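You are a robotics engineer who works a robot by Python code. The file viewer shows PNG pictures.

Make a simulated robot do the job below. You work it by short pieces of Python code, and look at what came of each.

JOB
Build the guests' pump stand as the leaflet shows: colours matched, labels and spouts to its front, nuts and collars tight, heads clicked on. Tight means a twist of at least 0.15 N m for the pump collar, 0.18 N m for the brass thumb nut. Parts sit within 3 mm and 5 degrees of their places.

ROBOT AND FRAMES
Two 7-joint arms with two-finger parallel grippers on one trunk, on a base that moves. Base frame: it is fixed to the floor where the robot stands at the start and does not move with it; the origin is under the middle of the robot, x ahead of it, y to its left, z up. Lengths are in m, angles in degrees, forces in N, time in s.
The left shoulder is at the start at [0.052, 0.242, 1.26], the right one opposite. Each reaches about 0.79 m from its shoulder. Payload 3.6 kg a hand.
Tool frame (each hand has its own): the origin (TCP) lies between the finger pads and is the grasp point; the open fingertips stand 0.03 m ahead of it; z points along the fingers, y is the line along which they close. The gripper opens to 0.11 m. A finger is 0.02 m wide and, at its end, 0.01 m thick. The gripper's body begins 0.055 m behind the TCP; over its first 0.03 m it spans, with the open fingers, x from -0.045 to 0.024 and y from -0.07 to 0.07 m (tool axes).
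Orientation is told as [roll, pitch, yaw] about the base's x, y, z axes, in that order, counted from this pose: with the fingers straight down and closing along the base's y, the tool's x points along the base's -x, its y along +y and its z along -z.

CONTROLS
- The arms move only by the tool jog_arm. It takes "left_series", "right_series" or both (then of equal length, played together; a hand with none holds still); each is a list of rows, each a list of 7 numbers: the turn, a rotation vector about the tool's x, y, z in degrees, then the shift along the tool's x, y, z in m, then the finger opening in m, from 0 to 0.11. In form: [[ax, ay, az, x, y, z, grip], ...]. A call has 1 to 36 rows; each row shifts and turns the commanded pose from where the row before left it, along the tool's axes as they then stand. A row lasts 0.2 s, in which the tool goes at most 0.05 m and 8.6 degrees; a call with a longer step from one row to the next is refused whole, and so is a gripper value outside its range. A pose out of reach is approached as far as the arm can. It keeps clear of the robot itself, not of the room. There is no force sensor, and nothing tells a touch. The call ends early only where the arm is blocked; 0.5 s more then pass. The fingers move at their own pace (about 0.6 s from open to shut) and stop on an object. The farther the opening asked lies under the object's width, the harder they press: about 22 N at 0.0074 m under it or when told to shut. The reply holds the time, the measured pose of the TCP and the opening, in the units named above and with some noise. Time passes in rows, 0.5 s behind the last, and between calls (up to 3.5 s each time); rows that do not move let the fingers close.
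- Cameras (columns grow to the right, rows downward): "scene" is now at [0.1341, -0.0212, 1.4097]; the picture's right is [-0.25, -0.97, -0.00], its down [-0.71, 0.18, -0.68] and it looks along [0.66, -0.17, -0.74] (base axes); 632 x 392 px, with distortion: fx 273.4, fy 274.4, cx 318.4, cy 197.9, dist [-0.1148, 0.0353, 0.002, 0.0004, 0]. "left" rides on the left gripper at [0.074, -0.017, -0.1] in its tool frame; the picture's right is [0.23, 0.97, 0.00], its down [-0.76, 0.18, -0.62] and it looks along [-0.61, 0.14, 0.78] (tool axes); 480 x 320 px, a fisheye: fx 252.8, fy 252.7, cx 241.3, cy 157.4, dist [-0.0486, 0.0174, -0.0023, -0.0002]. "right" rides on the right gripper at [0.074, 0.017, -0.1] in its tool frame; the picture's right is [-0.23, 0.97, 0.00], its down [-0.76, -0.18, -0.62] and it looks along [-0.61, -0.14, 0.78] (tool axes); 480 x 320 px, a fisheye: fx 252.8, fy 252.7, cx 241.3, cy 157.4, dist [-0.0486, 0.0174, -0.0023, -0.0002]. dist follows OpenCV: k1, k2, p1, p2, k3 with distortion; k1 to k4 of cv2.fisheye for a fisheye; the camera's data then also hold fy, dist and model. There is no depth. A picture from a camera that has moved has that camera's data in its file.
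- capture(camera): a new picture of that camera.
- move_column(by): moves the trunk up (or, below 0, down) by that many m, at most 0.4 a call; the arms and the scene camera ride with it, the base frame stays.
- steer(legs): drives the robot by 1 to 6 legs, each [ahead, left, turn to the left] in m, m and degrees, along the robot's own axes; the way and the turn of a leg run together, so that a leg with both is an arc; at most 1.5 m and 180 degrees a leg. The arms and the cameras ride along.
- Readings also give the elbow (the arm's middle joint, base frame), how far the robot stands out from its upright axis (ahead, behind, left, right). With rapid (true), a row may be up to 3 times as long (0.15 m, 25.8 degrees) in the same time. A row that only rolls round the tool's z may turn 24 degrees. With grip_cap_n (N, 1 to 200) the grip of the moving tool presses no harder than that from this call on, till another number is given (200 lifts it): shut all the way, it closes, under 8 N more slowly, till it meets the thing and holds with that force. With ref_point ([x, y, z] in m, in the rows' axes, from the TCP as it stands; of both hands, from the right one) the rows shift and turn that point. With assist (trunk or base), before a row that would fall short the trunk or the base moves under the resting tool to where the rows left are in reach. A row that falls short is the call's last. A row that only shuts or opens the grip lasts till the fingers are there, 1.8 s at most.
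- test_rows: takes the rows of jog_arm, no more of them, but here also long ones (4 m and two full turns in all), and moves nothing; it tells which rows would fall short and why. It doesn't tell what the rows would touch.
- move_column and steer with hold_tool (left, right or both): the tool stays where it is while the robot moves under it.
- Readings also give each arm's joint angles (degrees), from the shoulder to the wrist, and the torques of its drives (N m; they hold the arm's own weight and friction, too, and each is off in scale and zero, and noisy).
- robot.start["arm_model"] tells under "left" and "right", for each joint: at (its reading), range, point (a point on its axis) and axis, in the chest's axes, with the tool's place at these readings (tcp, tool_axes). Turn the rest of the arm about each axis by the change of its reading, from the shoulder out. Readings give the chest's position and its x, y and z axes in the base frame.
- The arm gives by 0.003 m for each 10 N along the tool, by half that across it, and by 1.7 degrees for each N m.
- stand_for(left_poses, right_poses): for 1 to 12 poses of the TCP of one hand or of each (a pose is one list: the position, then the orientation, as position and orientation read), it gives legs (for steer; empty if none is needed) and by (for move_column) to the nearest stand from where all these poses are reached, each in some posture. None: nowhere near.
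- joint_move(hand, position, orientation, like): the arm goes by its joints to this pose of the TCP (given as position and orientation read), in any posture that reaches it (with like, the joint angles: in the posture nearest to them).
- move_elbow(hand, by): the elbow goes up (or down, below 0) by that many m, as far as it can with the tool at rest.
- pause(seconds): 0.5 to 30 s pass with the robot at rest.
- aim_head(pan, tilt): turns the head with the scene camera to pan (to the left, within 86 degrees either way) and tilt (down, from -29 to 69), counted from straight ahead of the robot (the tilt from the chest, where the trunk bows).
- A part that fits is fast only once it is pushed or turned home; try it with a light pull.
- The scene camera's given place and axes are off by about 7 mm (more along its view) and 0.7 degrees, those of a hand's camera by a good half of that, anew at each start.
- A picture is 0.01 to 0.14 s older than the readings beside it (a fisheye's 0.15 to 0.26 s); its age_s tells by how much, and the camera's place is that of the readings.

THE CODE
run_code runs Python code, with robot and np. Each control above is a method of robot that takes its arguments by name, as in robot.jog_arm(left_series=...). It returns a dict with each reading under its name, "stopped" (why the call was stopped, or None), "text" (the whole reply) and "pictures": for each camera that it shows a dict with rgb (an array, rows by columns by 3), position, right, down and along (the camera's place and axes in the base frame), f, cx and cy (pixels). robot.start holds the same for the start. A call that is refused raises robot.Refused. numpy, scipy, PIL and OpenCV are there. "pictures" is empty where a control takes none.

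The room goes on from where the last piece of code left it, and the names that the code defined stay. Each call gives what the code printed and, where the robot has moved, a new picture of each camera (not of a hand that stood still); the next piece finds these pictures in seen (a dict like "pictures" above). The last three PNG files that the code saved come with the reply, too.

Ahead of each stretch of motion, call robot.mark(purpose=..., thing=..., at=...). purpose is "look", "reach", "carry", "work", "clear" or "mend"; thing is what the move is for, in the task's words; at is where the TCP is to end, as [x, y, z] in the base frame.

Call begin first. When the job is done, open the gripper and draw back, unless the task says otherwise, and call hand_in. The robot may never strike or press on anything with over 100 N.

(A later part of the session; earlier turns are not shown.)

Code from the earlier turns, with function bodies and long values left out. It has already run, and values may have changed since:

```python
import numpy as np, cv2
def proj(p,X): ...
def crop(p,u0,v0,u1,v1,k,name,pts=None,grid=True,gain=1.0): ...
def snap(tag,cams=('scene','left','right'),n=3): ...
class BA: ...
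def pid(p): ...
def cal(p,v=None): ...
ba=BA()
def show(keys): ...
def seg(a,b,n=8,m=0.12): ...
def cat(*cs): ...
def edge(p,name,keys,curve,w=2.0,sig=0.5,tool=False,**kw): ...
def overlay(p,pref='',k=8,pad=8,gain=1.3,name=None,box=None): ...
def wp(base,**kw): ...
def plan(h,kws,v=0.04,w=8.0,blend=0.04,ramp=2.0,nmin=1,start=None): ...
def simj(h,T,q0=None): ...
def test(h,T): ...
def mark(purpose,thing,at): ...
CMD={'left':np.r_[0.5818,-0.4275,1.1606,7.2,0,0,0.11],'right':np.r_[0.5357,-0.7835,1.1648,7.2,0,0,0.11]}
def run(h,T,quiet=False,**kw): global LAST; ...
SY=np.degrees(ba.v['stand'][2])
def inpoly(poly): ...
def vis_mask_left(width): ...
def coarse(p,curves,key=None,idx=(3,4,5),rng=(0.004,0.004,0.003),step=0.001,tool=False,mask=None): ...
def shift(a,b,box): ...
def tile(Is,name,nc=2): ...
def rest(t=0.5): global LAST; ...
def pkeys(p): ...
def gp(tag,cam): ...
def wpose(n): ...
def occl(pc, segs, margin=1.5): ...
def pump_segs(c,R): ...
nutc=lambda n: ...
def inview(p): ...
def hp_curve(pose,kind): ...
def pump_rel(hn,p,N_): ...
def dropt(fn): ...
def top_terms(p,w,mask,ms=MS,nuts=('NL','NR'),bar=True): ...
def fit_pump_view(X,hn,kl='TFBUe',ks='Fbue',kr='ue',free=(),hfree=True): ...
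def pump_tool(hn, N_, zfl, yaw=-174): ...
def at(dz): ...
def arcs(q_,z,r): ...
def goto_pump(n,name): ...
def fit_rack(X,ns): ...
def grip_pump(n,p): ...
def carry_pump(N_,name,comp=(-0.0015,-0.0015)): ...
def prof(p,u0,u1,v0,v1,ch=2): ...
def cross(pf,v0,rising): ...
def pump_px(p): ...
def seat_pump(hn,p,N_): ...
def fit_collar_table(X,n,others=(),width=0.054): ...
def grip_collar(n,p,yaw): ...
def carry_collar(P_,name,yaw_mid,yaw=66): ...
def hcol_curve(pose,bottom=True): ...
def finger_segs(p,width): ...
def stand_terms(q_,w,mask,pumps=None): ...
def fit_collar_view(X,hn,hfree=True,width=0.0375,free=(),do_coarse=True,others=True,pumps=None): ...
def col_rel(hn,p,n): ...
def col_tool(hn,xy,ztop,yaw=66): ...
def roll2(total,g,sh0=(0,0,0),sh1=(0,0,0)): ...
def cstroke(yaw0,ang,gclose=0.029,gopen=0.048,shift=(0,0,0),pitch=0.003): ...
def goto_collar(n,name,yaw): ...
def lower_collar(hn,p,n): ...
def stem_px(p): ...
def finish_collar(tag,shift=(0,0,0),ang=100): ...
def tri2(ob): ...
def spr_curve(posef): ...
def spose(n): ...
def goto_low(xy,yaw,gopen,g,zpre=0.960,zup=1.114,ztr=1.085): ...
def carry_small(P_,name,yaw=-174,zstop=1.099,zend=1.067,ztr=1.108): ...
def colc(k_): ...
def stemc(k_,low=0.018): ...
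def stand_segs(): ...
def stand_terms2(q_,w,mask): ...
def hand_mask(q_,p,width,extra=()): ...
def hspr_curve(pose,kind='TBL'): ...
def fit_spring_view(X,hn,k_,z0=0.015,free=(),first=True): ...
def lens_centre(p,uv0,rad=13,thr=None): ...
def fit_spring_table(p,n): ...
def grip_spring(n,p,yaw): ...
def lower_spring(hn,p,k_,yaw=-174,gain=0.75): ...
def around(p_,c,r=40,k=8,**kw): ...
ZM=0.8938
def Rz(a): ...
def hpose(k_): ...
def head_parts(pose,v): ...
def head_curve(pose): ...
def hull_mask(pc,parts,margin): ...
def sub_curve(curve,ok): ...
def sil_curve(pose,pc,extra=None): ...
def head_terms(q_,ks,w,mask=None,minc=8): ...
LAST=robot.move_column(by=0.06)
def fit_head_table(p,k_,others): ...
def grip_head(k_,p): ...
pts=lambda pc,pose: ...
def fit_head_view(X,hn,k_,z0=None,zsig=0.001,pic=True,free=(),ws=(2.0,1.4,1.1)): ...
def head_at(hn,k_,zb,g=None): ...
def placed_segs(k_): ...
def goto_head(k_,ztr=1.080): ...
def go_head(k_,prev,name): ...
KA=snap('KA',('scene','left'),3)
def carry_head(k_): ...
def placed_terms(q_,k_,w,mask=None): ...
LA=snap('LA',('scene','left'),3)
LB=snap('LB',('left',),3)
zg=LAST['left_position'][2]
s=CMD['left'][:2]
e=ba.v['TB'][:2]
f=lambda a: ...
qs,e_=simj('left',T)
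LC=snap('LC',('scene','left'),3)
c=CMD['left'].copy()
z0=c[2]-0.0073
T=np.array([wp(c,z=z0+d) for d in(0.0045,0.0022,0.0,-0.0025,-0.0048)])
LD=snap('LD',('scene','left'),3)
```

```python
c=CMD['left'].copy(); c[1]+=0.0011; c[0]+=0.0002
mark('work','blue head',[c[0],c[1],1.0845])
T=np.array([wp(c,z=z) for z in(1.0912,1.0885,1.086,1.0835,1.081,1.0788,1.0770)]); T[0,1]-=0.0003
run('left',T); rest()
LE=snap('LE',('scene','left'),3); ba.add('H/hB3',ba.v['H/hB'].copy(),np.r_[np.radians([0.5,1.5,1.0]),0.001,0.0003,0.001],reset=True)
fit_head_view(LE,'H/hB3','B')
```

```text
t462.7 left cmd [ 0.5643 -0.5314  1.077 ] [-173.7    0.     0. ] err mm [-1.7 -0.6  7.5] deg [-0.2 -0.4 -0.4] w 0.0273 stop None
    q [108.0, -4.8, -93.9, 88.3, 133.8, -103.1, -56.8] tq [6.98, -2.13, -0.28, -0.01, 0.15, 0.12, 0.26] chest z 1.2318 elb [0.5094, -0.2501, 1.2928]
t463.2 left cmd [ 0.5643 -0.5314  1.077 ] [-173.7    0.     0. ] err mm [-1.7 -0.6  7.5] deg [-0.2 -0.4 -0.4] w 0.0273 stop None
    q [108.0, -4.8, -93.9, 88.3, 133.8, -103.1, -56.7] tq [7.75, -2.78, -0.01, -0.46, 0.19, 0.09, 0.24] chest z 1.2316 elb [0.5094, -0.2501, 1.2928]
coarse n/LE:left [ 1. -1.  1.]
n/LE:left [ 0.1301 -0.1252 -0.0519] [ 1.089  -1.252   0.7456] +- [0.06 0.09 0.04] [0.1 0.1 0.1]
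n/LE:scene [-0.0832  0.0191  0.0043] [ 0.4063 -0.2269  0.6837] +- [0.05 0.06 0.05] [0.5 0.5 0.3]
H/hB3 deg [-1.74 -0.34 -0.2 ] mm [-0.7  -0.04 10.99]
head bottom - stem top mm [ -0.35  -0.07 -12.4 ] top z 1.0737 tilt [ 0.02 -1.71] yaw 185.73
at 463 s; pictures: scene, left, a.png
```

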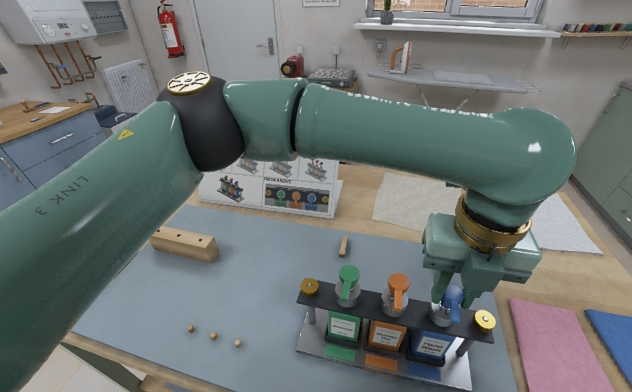

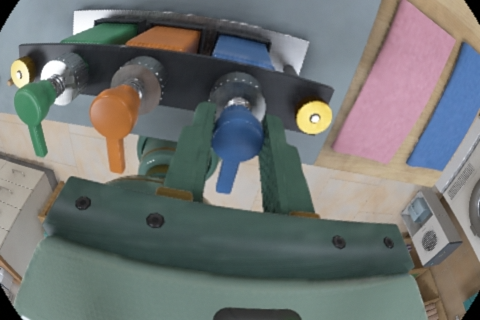

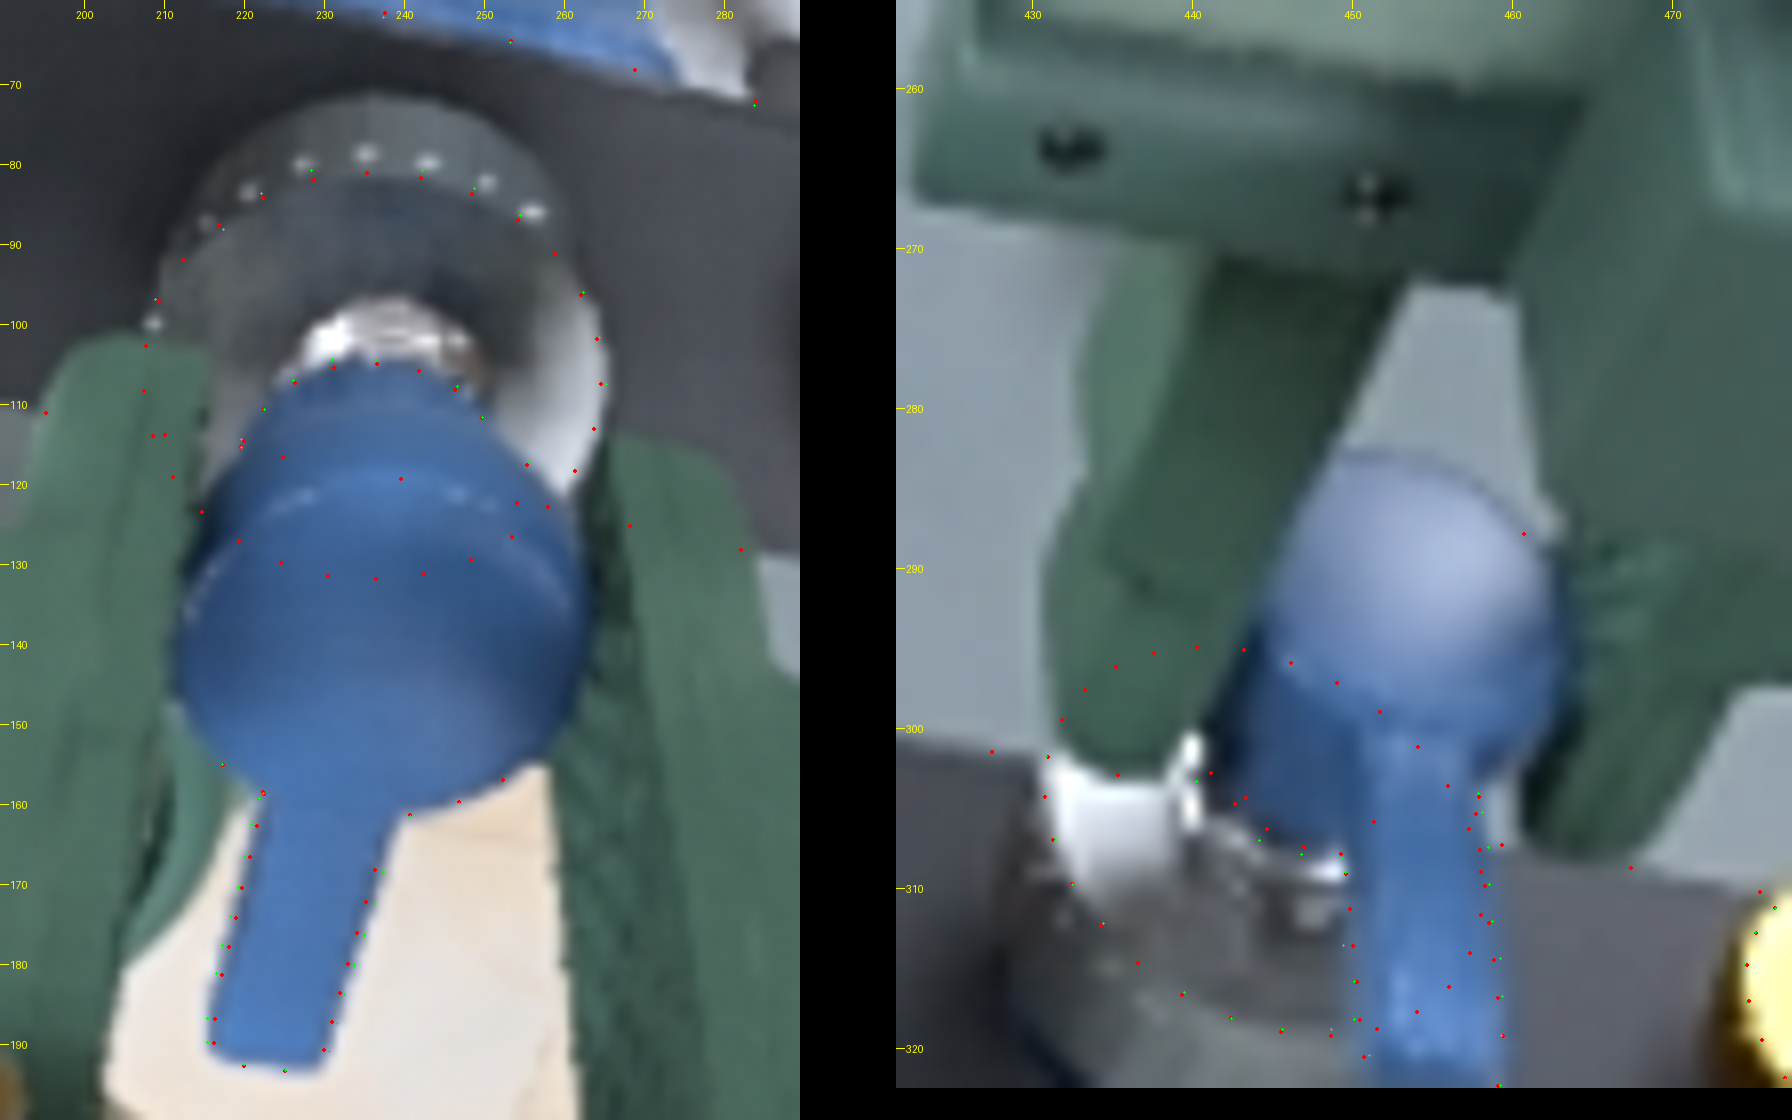

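```python
zs=LAST['left_position'][2]; c=CMD['left'].copy()
T=np.array([wp(c,z=z) for z in(zs-0.004,zs-0.0008,zs+0.0016,zs+0.0033)])
run('left',T); rest()
LF=snap('LF',('scene','left'),3); ba.add('H/hB4',ba.v['H/hB3'].copy(),np.r_[np.radians([0.5,1.0,1.0]),0.001,0.0003,0.001],reset=True)
fit_head_view(LF,'H/hB4','B',pic=False)
print(zs,LAST['left_position'], shift(LE['left']['rgb'],LF['left']['rgb'],(80,55,170,175)), shift(LE['left']['rgb'],LF['left']['rgb'],(295,85,340,140)), shift(LD['left']['rgb'],LE['left']['rgb'],(295,85,340,140)))
```

```text
t464.2 left cmd [ 0.5643 -0.5314  1.0878] [-173.7    0.     0. ] err mm [-1.5 -0.7 -3. ] deg [ 0.1  0.1 -0.5] w 0.0273 stop None
    q [108.2, -5.0, -93.9, 88.0, 134.5, -103.5, -56.7] tq [16.61, -0.8, 7.46, -2.76, -0.14, -0.14, 0.29] chest z 1.2306 elb [0.5094, -0.2478, 1.2898]
t464.7 left cmd [ 0.5643 -0.5314  1.0878] [-173.7    0.     0. ] err mm [-1.4 -0.7 -2.8] deg [ 0.1  0.  -0.5] w 0.0273 stop None
    q [108.2, -5.0, -93.9, 88.0, 134.5, -103.5, -56.7] tq [15.98, -0.32, 7.46, -2.6, -0.35, -0.01, 0.26] chest z 1.2308 elb [0.509, -0.2514, 1.2903]
coarse n/LF:left [ 1. -1.  1.]
n/LF:left [ 0.0499 -0.0439  0.0136] [ 0.8549 -0.6955  0.2735] +- [0.06 0.09 0.04] [0.1 0.1 0.1]
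n/LF:scene [-0.074   0.0317  0.0017] [ 0.532 -0.205  0.677] +- [0.05 0.06 0.05] [0.5 0.5 0.3]
H/hB4 deg [-2.45 -0.12 -0.61] mm [0.08 0.08 9.99]
head bottom - stem top mm [  0.76   0.43 -10.66] top z 1.0754 tilt [ 0.32 -2.62] yaw 185.3
1.0845 [0.5629, -0.5321, 1.085] [ 0.76 -0.75] [ 0.29 -0.19] [2.39 5.31]
at 465 s; pictures: scene
```

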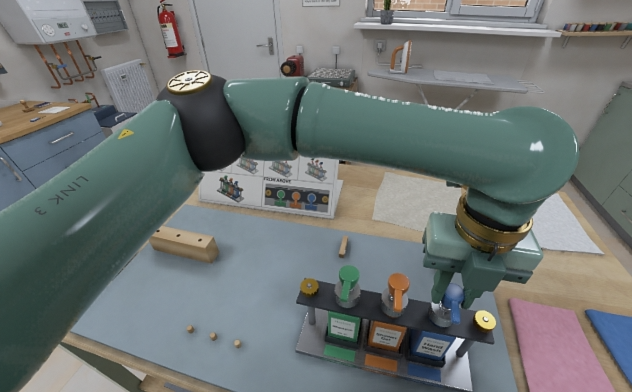

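```python
st=wp(CMD['left'],g=0.042)
s2=wp(st,z=st[2]+0.028)
T=np.vstack([st,wp(st,z=st[2]+0.009),s2,plan('left',[dict(z=1.155,g=0.06),dict(p=[0.515,-0.395,1.21],yaw=-174,g=0.11)],start=s2,v=0.04,blend=0.03,ramp=1.0)])
print(T[:,[0,1,2,3,6]].round(3)); r_=test('left',T); print(r_); assert 'every row' in r_
mark('clear','blue head',T[-1,:3].tolist()); run('left',T); rest()
MA=snap('MA',('scene','left','right'),4)
tile([crop(MA['scene'],285,255,505,392,8,None,gain=1.15)],'a.png',1)
tile([crop(MA['left'],130,0,440,130,6,None,gain=1.1),crop(MA['right'],330,0,480,100,9,None,gain=1.1)],'b.png',1)
```

```text
[[   0.564   -0.531    1.088 -173.7      0.042]
 [   0.564   -0.531    1.097 -173.7      0.042]
 [   0.564   -0.531    1.116 -173.7      0.042]
 [   0.564   -0.531    1.135 -173.7      0.051]
 [   0.557   -0.511    1.163 -173.745    0.067]
 [   0.545   -0.478    1.177 -173.817    0.08 ]
 [   0.533   -0.445    1.19  -173.89     0.092]
 [   0.521   -0.412    1.203 -173.963    0.104]
 [   0.515   -0.395    1.21  -174.       0.11 ]]
every row is in reach
t467.2 left cmd [ 0.515 -0.395  1.21 ] [-174.    0.    0.] err mm [-1.8 -2.5  2.2] deg [-0.2 -0.3 -0.2] w 0.11 stop None
    q [124.6, 21.0, -87.1, 110.4, 156.3, -113.1, -53.3] tq [12.25, -2.25, 4.02, -3.54, 0.13, -0.07, 0.24] chest z 1.2308 elb [0.4552, -0.1148, 1.374]
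t467.7 left cmd [ 0.515 -0.395  1.21 ] [-174.    0.    0.] err mm [-1.6 -2.5  1.8] deg [ 0.1 -0.2 -0.2] w 0.11 stop None
    q [124.6, 20.9, -87.2, 110.3, 156.4, -113.2, -53.3] tq [11.75, -2.37, 4.13, -3.35, 0.06, 0.04, 0.26] chest z 1.2308 elb [0.4552, -0.1148, 1.374]
at 468 s; pictures: scene, left, a.png, b.png
```

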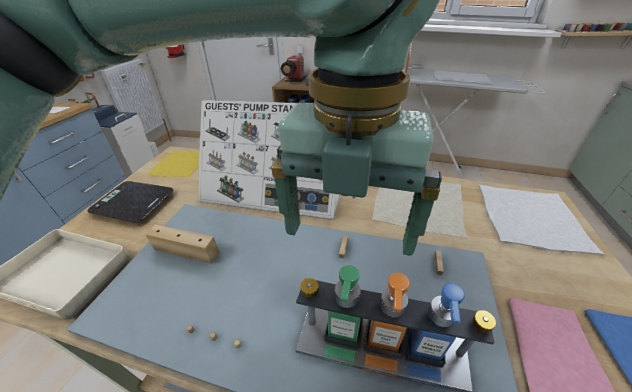

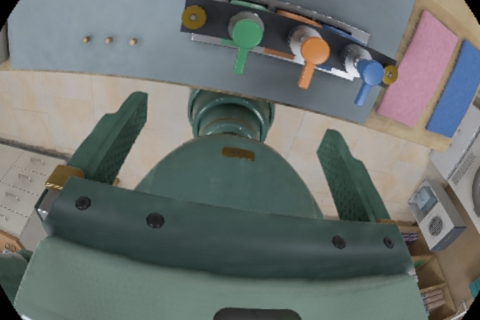

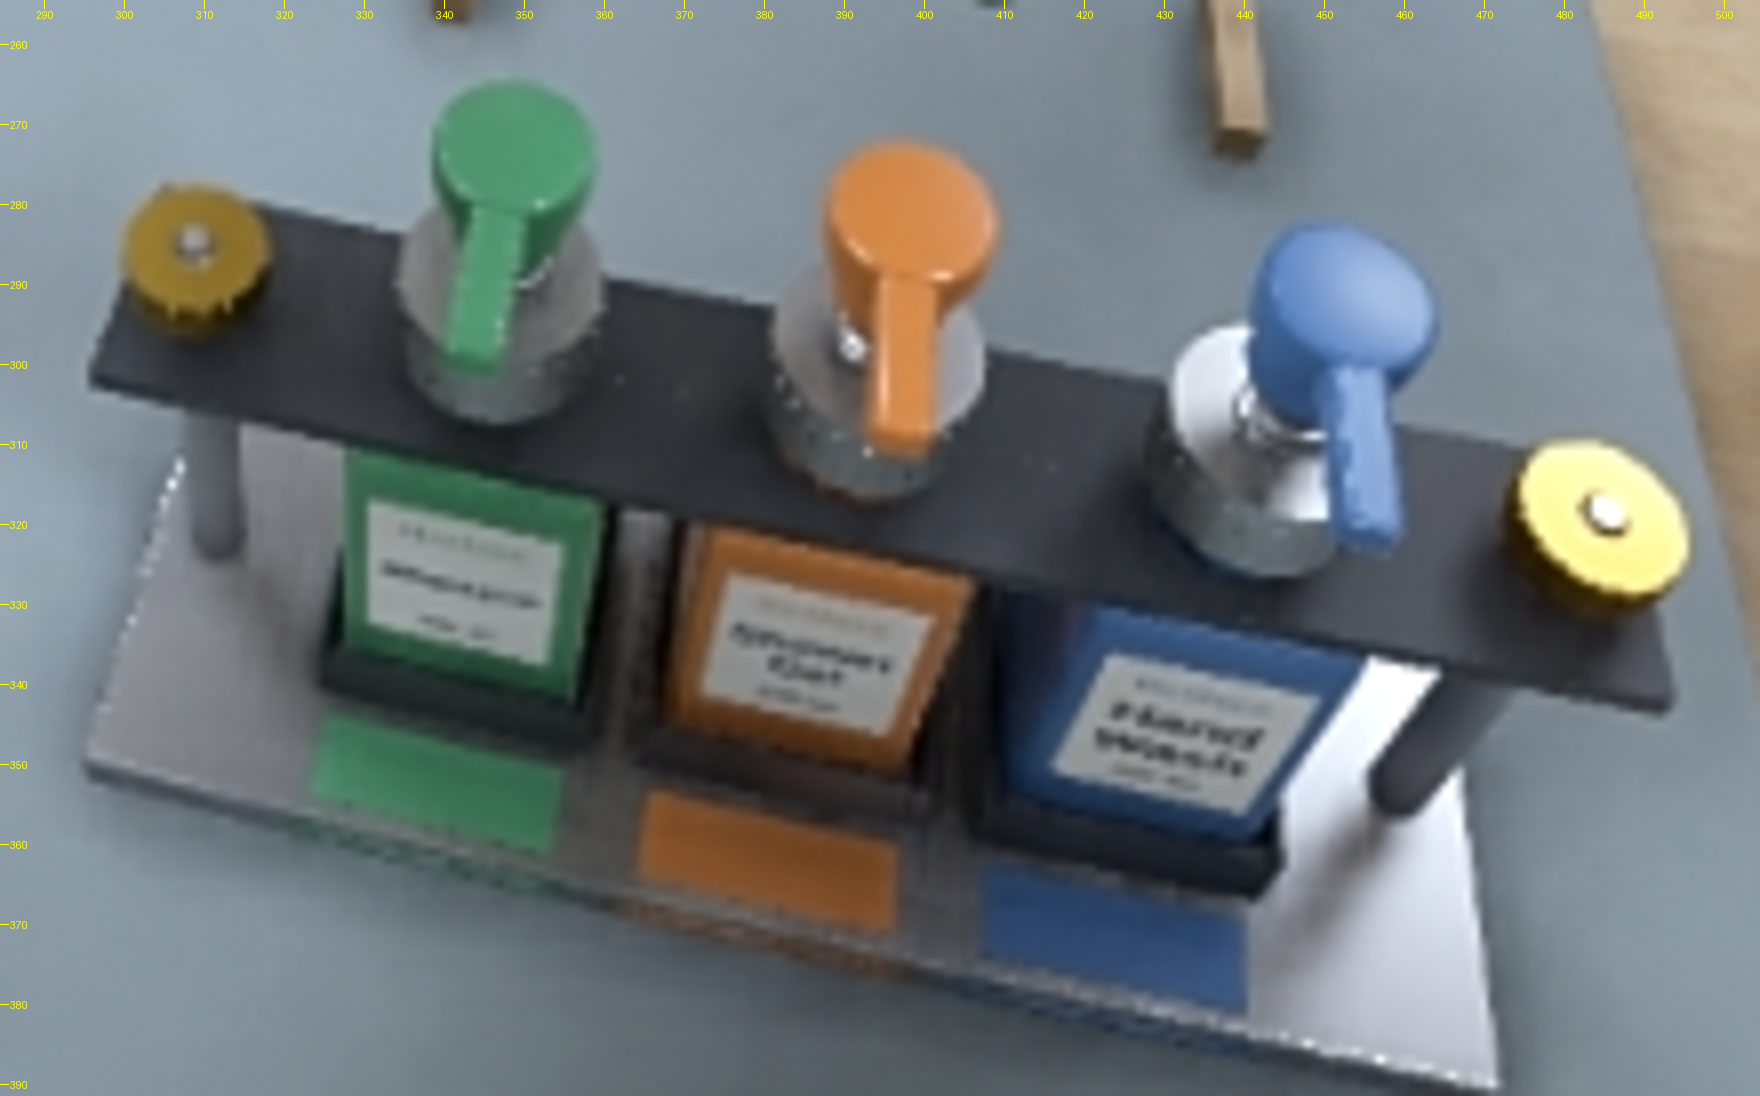

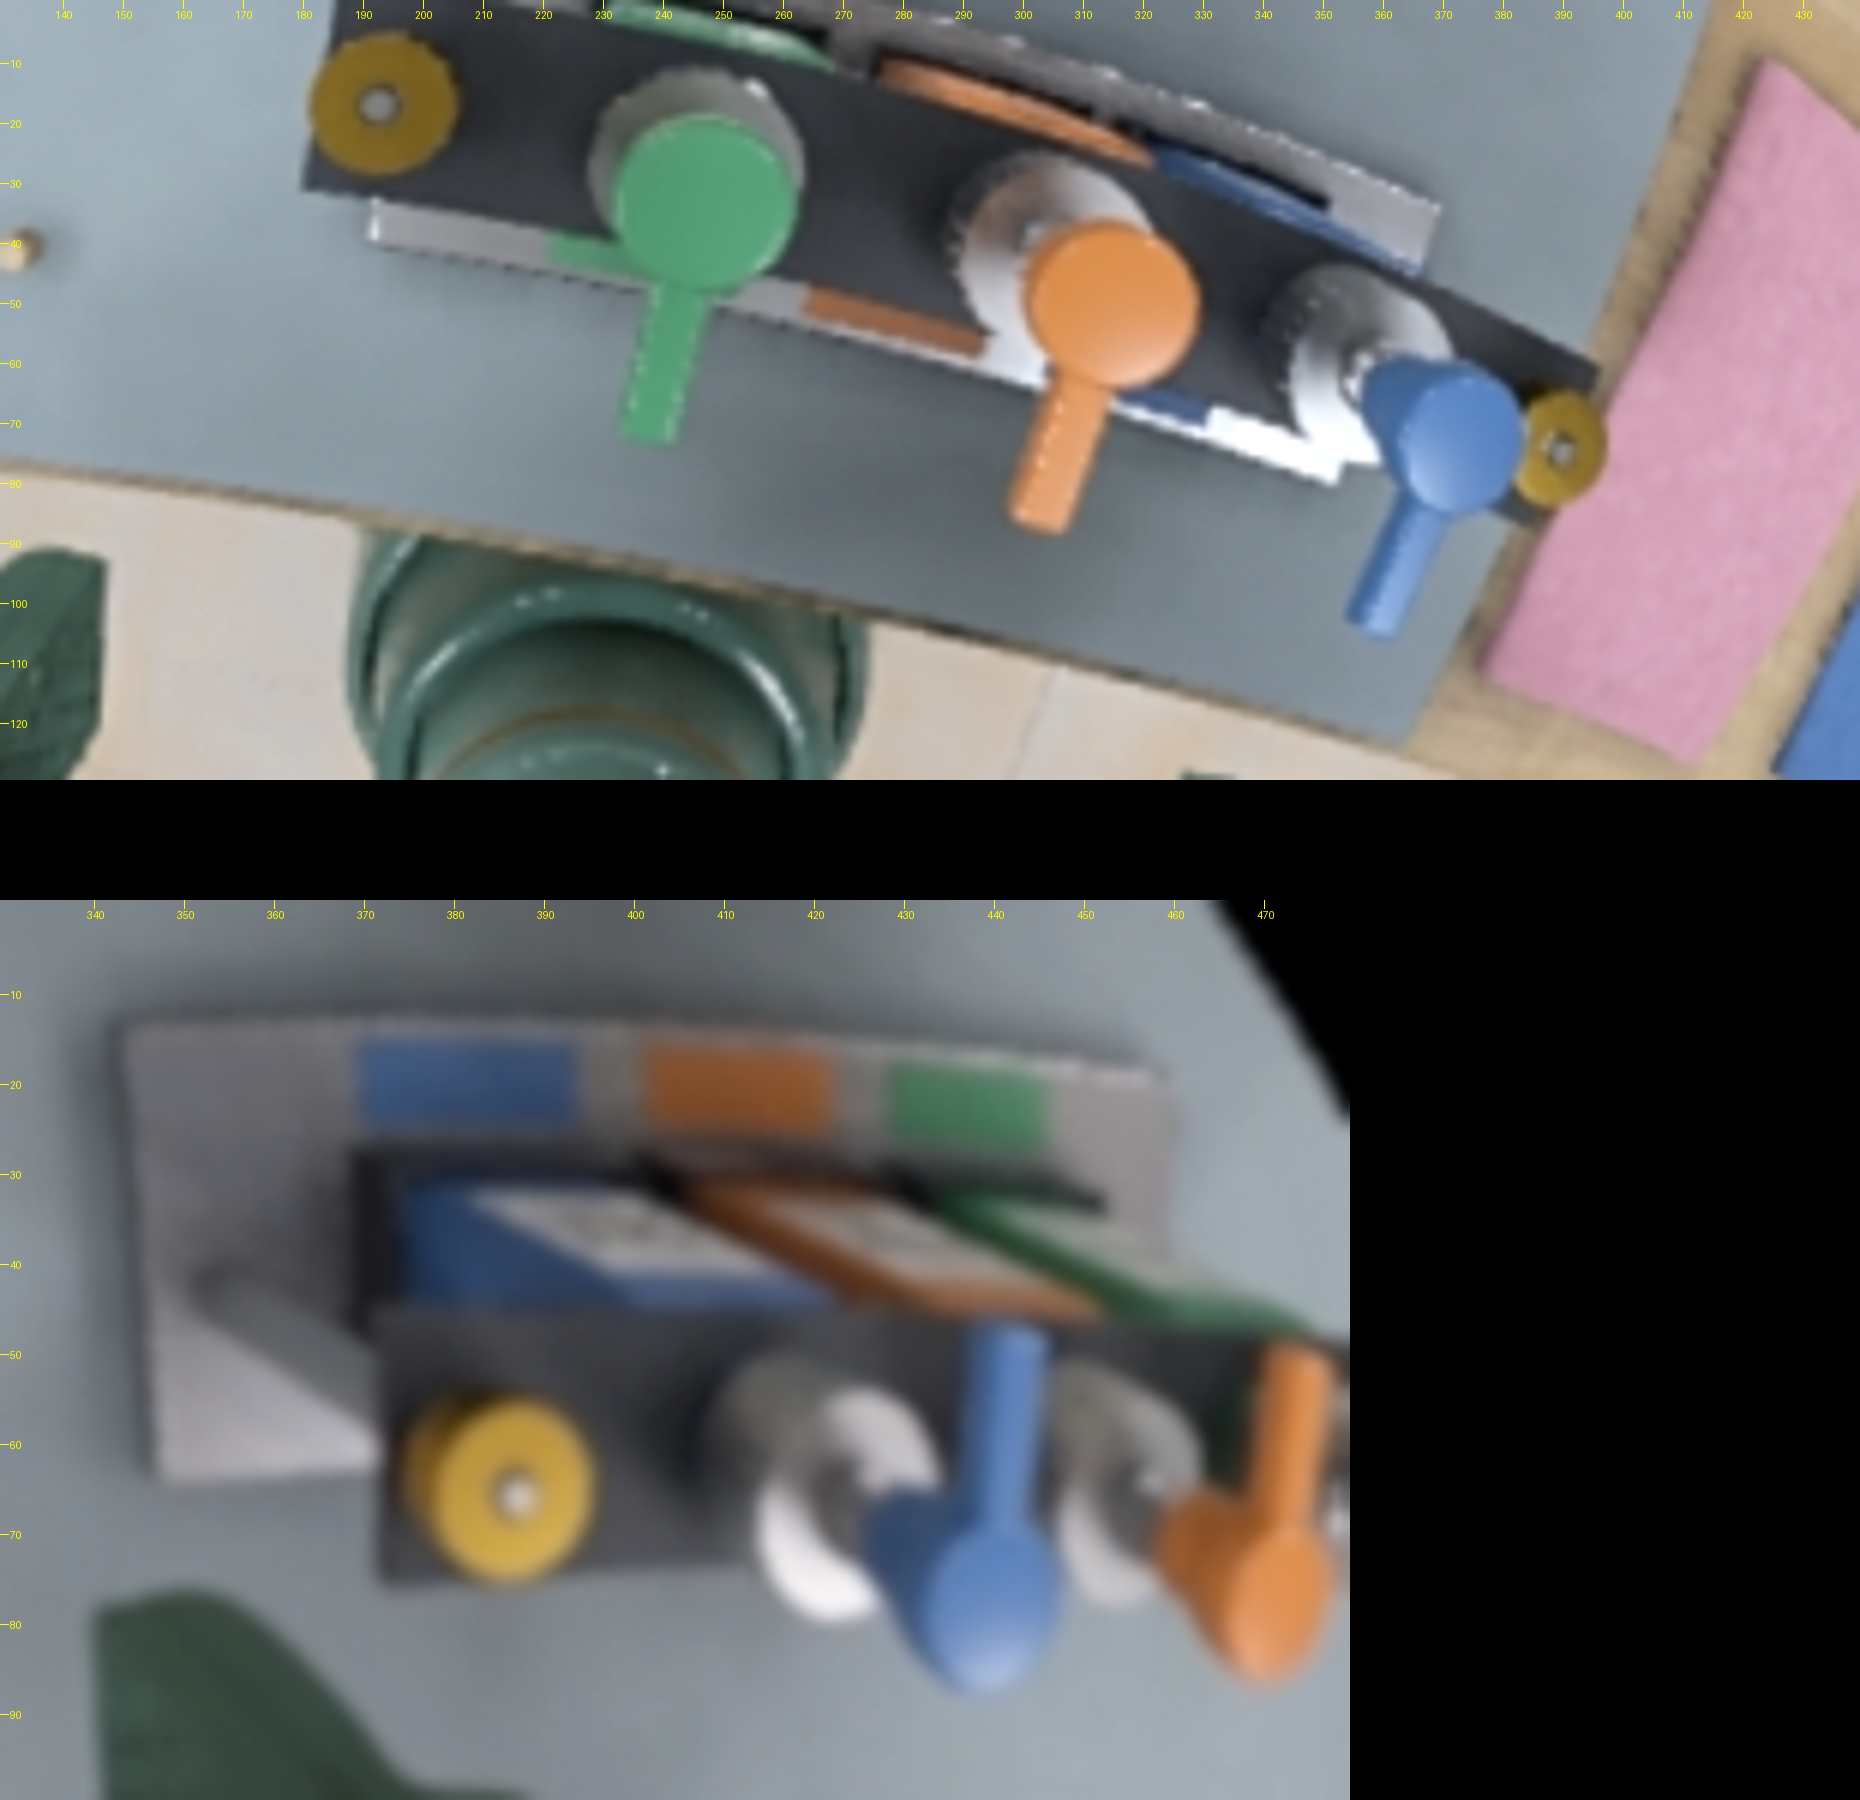

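```python
STEMS=[]
ba.add('W/hB',[0,0,np.radians(185.6),*ba.v['TB'][:2],1.0742],np.r_[np.radians([1,1,3]),0.001,0.001,0.002],reset=True)
for k_ in 'GO': 
    v_=ba.v['W/h'+k_].copy(); dropt(lambda k:('W'+k_) in str(k)); ba.add('W/h'+k_,v_,np.r_[np.radians([1,1,3]),0.001,0.001,0.002],reset=True)
HEADSEG=placed_segs('G')+placed_segs('O')+placed_segs('B')
QS=[MA['scene'],MA['left'],MA['right']]
for q_ in QS: pkeys(q_)
mk=lambda q_: vis_mask_left(0.11) if q_['cam']=='left' else (inpoly([(340,5),(476,5),(476,95),(375,95),(340,70)]) if q_['cam']=='right' else inview(q_))
coarse(MA['left'],[nutc('NL'),nutc('NR')]+[sil_curve(wpose('W/h'+k_),cal(MA['left']))[0] for k_ in 'GOB'],rng=(0.003,0.003,0.002))
coarse(MA['right'],[nutc('NR'),colc('B')]+[sil_curve(wpose('W/h'+k_),cal(MA['right']))[0] for k_ in 'OB'],rng=(0.003,0.003,0.002))
for w in(2.0,1.4,1.1):
    for q_ in QS:
        stand_terms2(q_,min(w,1.5),mk(q_))
        for k_ in 'GOB': placed_terms(q_,k_,w,mk(q_))
    for k_ in 'GO': placed_terms(LF['left'],k_,w,vis_mask_left(0.0276))
    ba.solve(3,free=['W/hG','W/hO','W/hB']+['n/'+pid(q_) for q_ in QS])
show(['n/'+pid(q_) for q_ in QS])
for k_ in 'GOB':
    c,R=wpose('W/h'+k_)(ba.v); print(k_,c.round(4),((c-ba.v['T'+k_])*1000).round(1),'tilt',np.degrees(R[:2,2]).round(2),'yaw',round(np.degrees(np.arctan2(R[1,0],R[0,0]))%360,1))
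print([k for k in ba.v if not k.startswith(('n/','H/'))])
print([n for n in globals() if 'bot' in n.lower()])
tile([overlay(MA['scene'],'',8,box=(285,255,505,392),gain=1.15)],'a.png',1)
tile([crop(gp('ID','scene'),185,78,345,210,11,None) if False else crop(LA['scene'],196,96,346,222,12,None)],'b.png',1)
```

```text
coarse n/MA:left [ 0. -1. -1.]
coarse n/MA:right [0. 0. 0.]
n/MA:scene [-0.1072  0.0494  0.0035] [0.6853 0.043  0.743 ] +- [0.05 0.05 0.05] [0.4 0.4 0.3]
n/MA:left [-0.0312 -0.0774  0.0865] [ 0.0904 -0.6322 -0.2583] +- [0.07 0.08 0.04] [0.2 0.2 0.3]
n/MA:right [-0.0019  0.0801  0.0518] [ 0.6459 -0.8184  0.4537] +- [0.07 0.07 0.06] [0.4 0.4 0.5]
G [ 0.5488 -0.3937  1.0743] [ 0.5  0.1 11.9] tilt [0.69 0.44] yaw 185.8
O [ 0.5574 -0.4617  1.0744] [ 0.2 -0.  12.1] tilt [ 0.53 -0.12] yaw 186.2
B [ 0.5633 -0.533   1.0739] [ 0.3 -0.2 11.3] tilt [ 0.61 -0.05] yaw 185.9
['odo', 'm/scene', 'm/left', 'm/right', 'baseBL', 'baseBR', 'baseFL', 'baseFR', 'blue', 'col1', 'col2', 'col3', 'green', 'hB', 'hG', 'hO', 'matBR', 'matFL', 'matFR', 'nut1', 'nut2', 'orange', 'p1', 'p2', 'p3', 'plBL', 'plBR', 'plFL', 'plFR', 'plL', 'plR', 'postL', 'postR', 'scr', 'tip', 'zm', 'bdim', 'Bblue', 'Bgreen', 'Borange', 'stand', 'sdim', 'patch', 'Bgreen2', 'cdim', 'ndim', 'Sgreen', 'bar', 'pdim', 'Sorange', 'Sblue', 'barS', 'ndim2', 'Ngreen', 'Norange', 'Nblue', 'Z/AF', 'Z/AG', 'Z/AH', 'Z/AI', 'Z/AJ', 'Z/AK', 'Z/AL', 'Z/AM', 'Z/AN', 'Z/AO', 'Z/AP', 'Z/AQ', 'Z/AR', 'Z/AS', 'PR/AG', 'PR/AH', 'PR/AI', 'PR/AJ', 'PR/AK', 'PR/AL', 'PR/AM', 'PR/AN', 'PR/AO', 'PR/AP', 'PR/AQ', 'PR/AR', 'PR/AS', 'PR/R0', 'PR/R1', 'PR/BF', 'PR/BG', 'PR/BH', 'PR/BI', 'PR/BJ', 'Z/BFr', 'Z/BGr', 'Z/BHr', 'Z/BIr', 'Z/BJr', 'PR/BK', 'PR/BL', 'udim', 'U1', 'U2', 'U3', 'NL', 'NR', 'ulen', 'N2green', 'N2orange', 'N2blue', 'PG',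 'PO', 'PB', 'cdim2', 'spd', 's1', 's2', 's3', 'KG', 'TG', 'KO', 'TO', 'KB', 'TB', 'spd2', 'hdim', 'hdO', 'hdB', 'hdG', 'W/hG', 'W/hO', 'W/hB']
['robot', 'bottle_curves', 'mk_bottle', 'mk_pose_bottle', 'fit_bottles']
at 468 s; pictures: a.png, b.png
```

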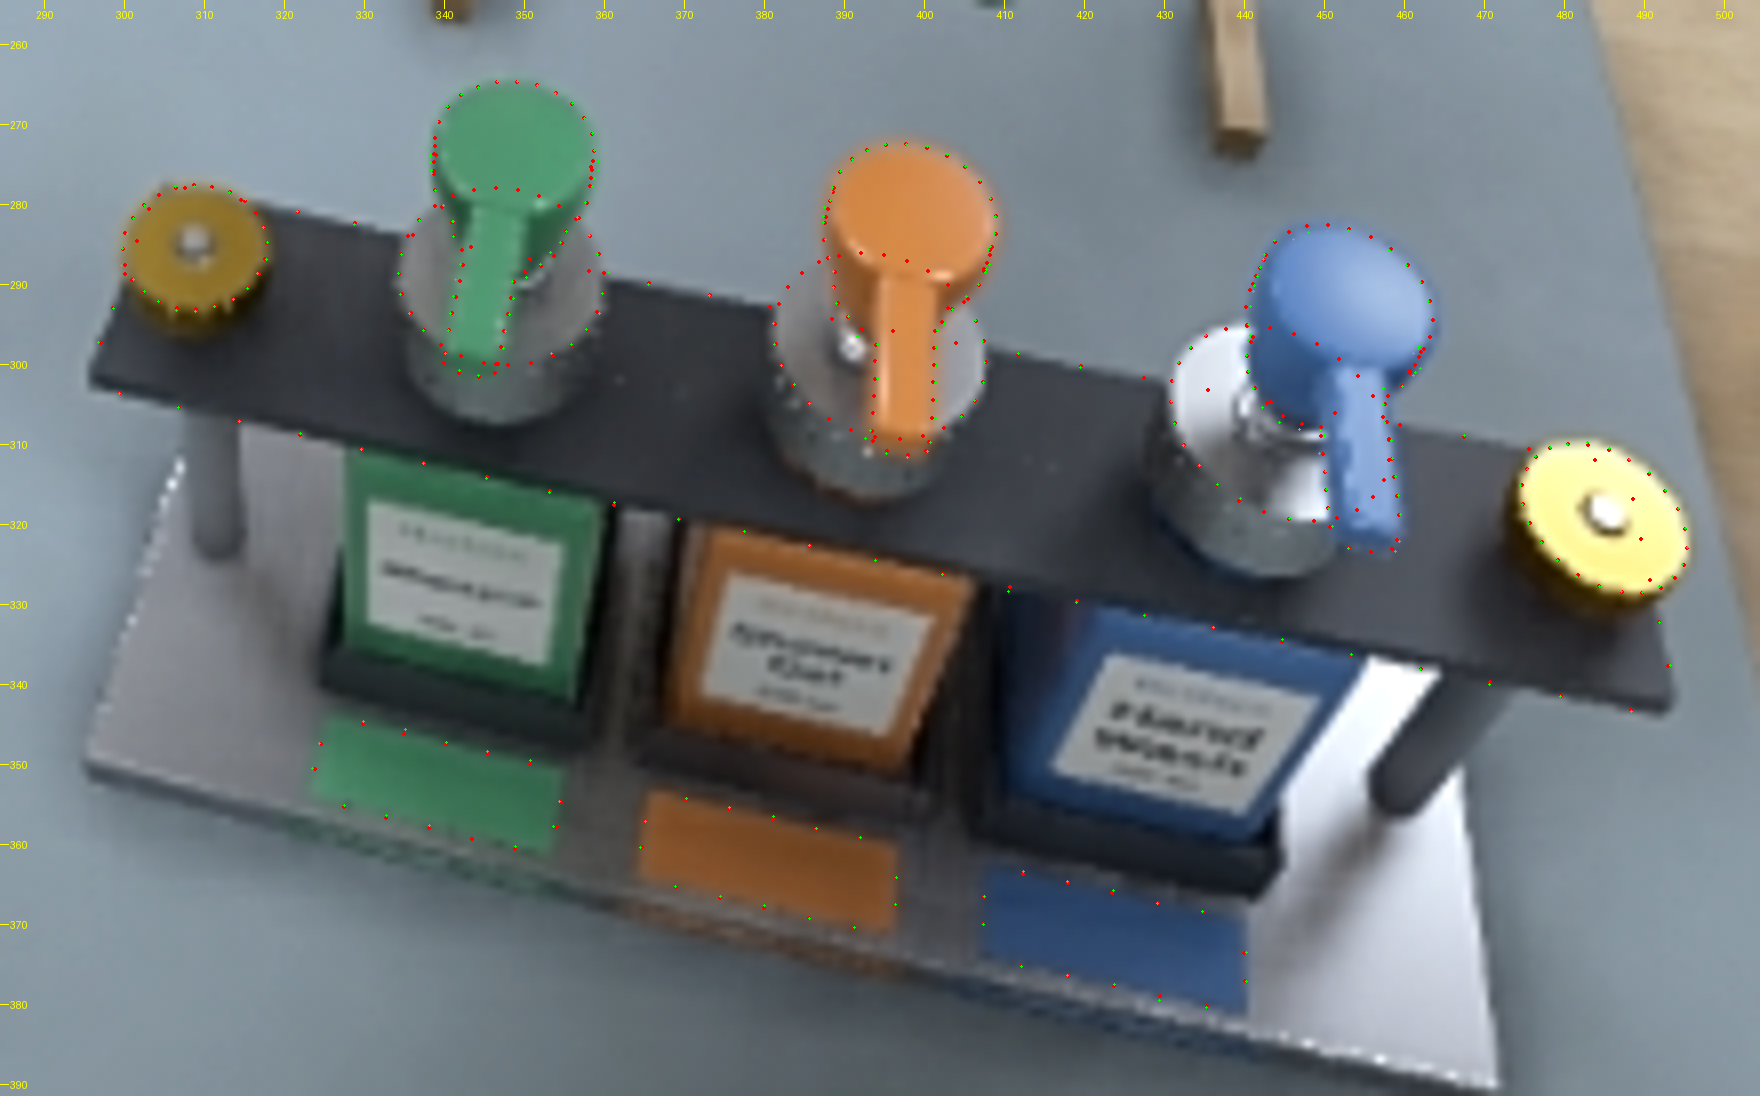

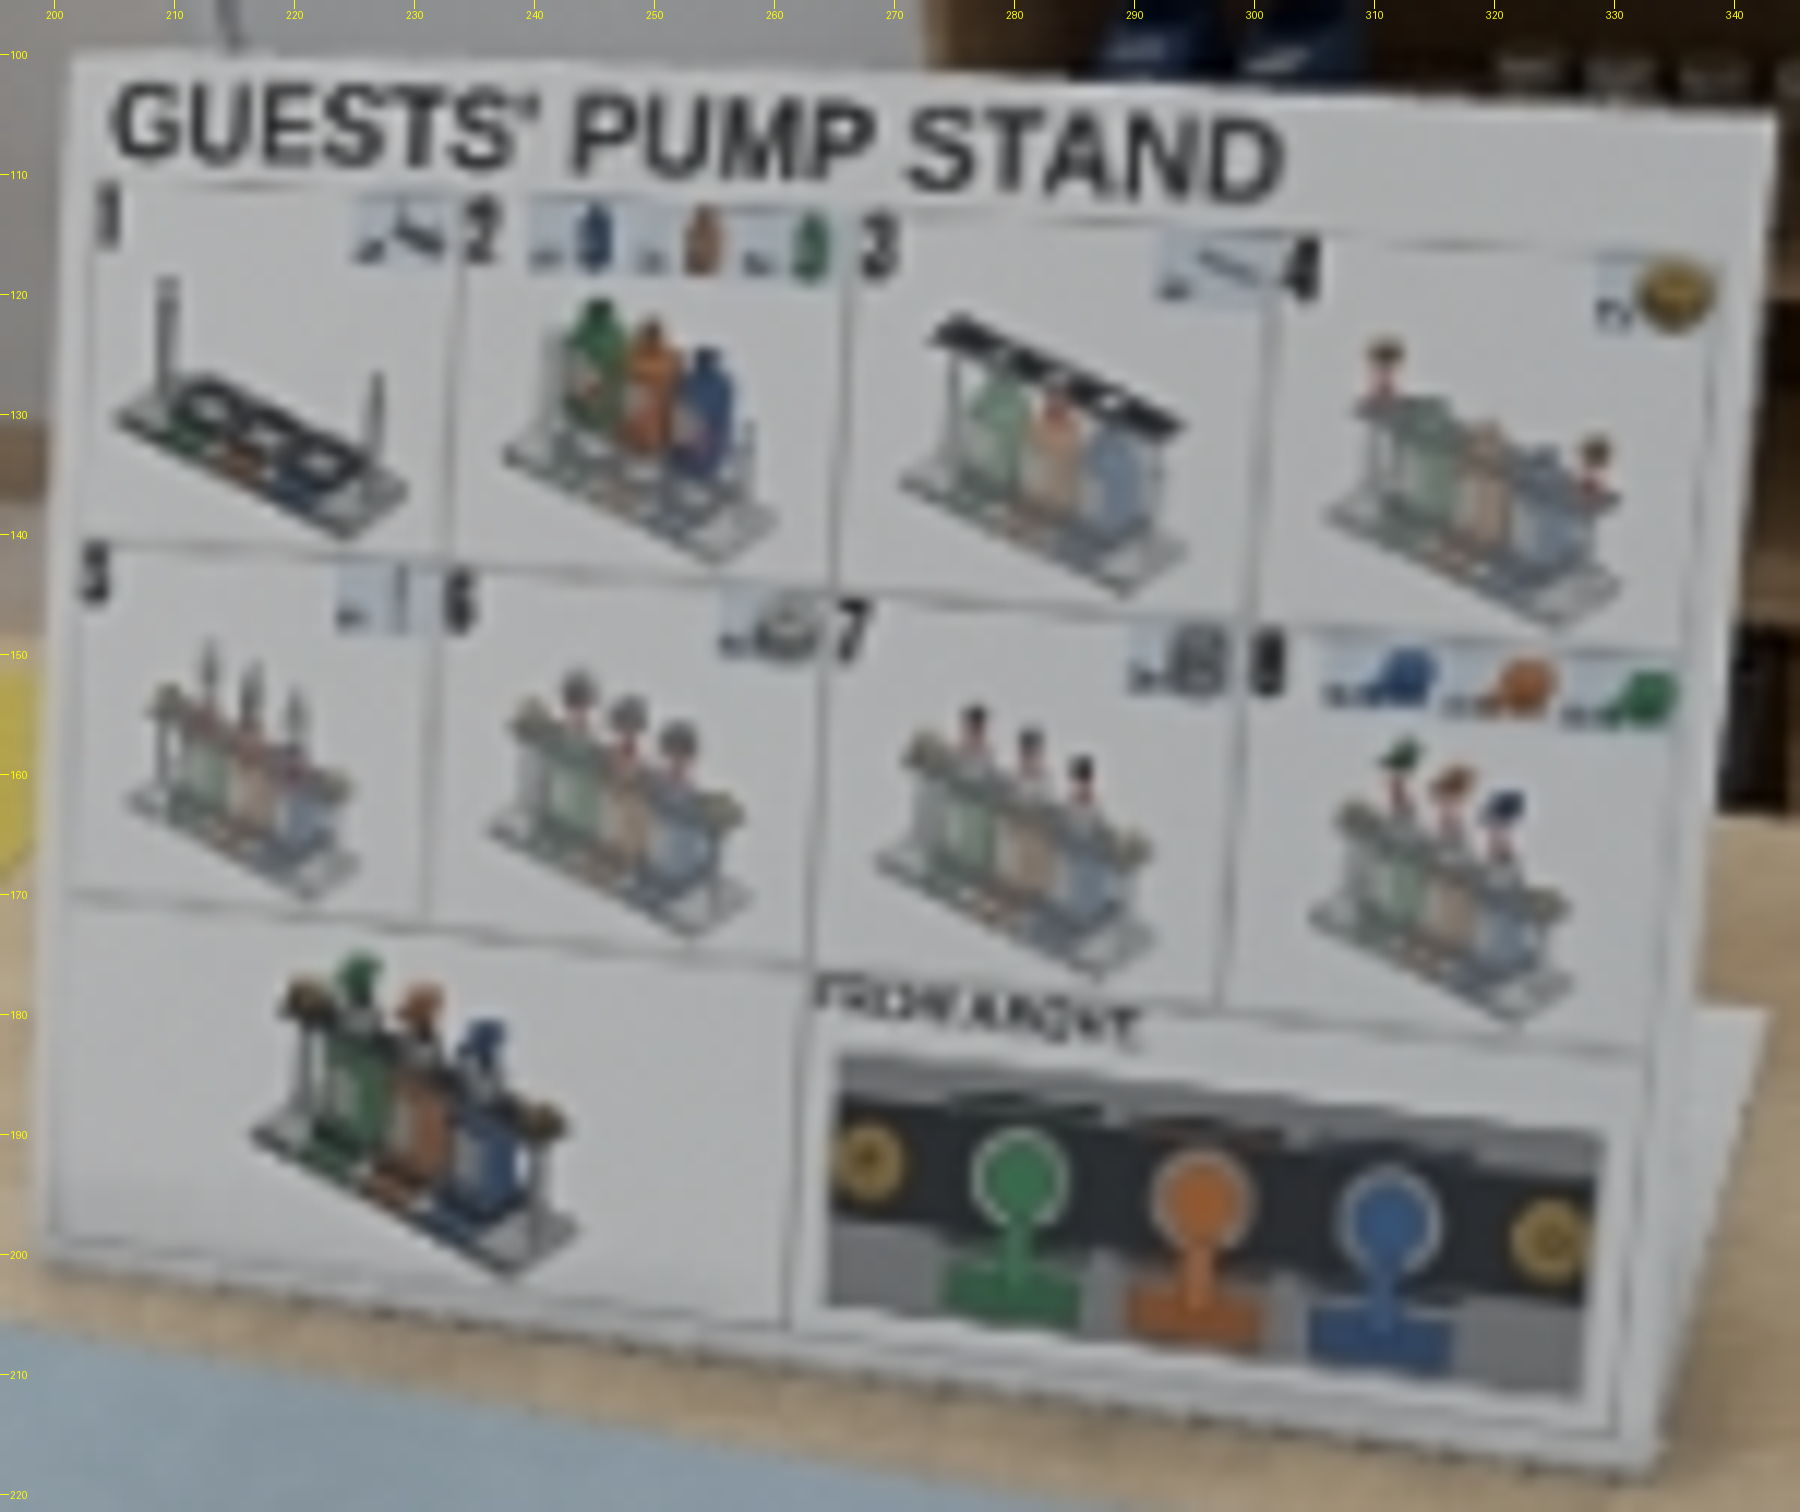

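```python
ps=MA['scene']; pc=cal(ps); print('SY',SY, ba.v['bdim'], ba.v['stand'])
corn={'G':[(330.3,316.8),(355.0,321.8),(353.2,337.8),(330.2,333.2)],'O':[(375.6,325.8),(401.3,331.0),(394.7,346.6),(371.6,341.8)],'B':[(422.8,335.9),(449.8,341.2),(440.0,356.2),(415.6,351.2)]}
def labc(k_):
    def f(v,eye):
        x,y,a=v['lb'+k_]; d,w,z0,z1=v['lbd']; R=Rz(a); o=np.array([x,y,0]); Q_=[o+R@[-d,w,z1],o+R@[-d,-w,z1],o+R@[-d,-w,z0],o+R@[-d,w,z0]]
        return cat(seg(Q_[0],Q_[1],12),seg(Q_[1],Q_[2],6),seg(Q_[2],Q_[3],12),seg(Q_[3],Q_[0],6))
    return f
from scipy.optimize import least_squares
def res(x):
    o=[]
    for i,k_ in enumerate('GOB'):
        d,w,z0,z1=x[3:]; R=Rz(x[i]); c=np.r_[ba.v['K'+k_][:2],0]
        Q_=np.array([c+R@[-d,w,z1],c+R@[-d,-w,z1],c+R@[-d,-w,z0],c+R@[-d,w,z0]]); o.append((proj(pc,Q_)-np.array(corn[k_])).ravel())
    return np.r_[np.concatenate(o),(x[3]-0.018)/0.003]
s_=least_squares(res,[0.1,0.1,0.1,0.018,0.02,0.93,0.97]); print(np.degrees(s_.x[:3]).round(1),s_.x[3:].round(4),np.abs(s_.fun).max())
ba.add('lbd',s_.x[3:],[0.003,0.003,0.005,0.005],reset=True)
for i,k_ in enumerate('GOB'): ba.add('lb'+k_,np.r_[ba.v['K'+k_][:2],s_.x[i]],[0.0008,0.0008,0.2],reset=True)
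for w in(1.5,1.1):
    for k_ in 'GOB':
        for q_ in(ps,LA['scene'],KA['scene']): pkeys(q_); edge(q_,'lb'+k_,['lb'+k_,'lbd'],labc(k_),w,minc=8)
    ba.solve(3,free=['lbd','lbG','lbO','lbB','n/'+pid(LA['scene'])])
for k_ in 'GOB': print(k_,'yaw',np.degrees(ba.v['lb'+k_][2]).round(2),'+-',np.degrees(ba.sd['lb'+k_][2]).round(2))
tile([overlay(ps,'lb',10,box=(315,305,465,370),gain=1.15)],'a.png',1)
print({k:ba.v[k].round(4) for k in('KG','KO','KB','NL','NR','Sgreen','Sorange','Sblue')})
```

```text
SY 5.994184473939375 [0.0248 0.0938 0.1233 0.0099 0.0139 0.0042] [ 0.5556 -0.4632  0.1042]
[5.8 6.3 7.4] [0.0225 0.0195 0.9289 0.9843] 1.5109236639710757
G yaw 5.15 +- 0.59
O yaw 5.64 +- 0.57
B yaw 4.63 +- 0.49
{'KG': array([ 0.5486, -0.3933,  1.0349]), 'KO': array([ 0.5567, -0.4624,  1.0349]), 'KB': array([ 0.5632, -0.5327,  1.0349]), 'NL': array([ 0.5427, -0.3337,  1.0228]), 'NR': array([ 0.5695, -0.5926,  1.023 ]), 'Sgreen': array([ 0.5483, -0.3938,  3.2542,  0.9061]), 'Sorange': array([ 0.5563, -0.463 ,  3.2243,  0.9056]), 'Sblue': array([ 0.5629, -0.5331,  3.2431,  0.906 ])}
at 468 s; pictures: a.png
```

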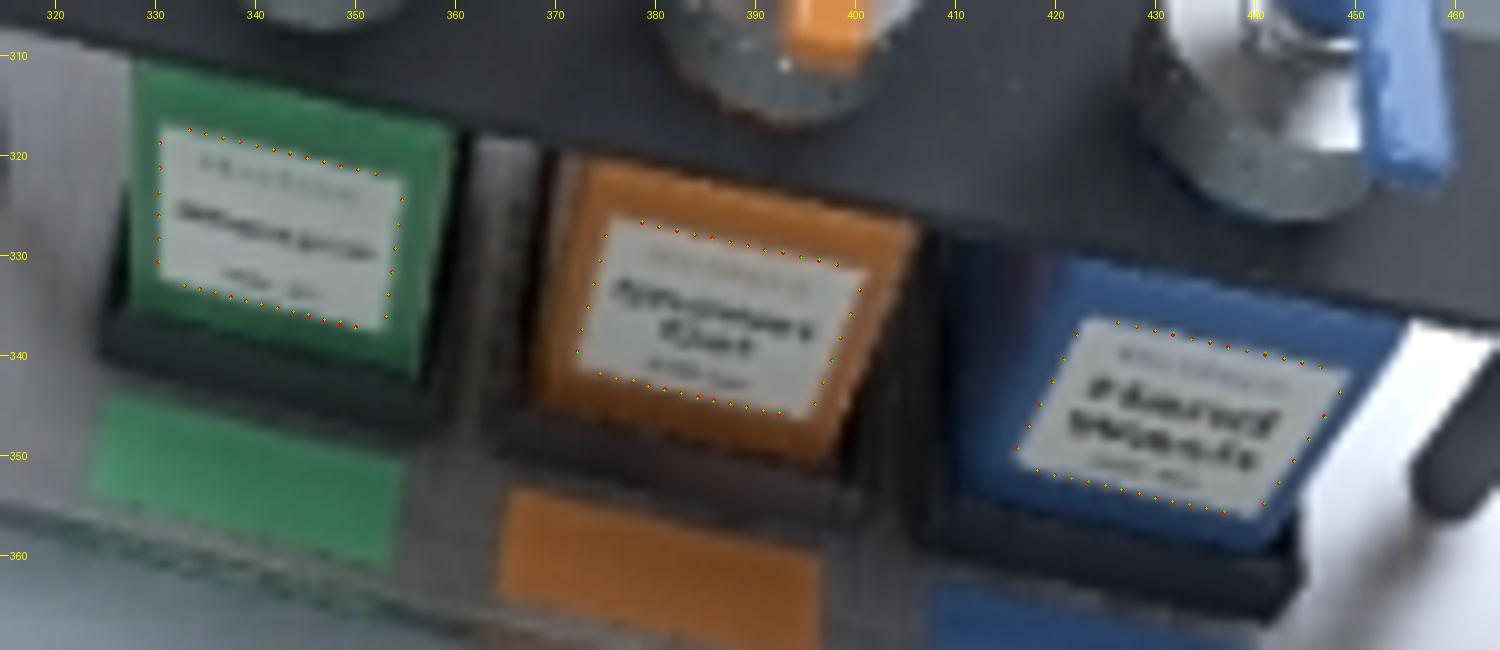

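Request:
hand_in()

```text
Handed in.
```

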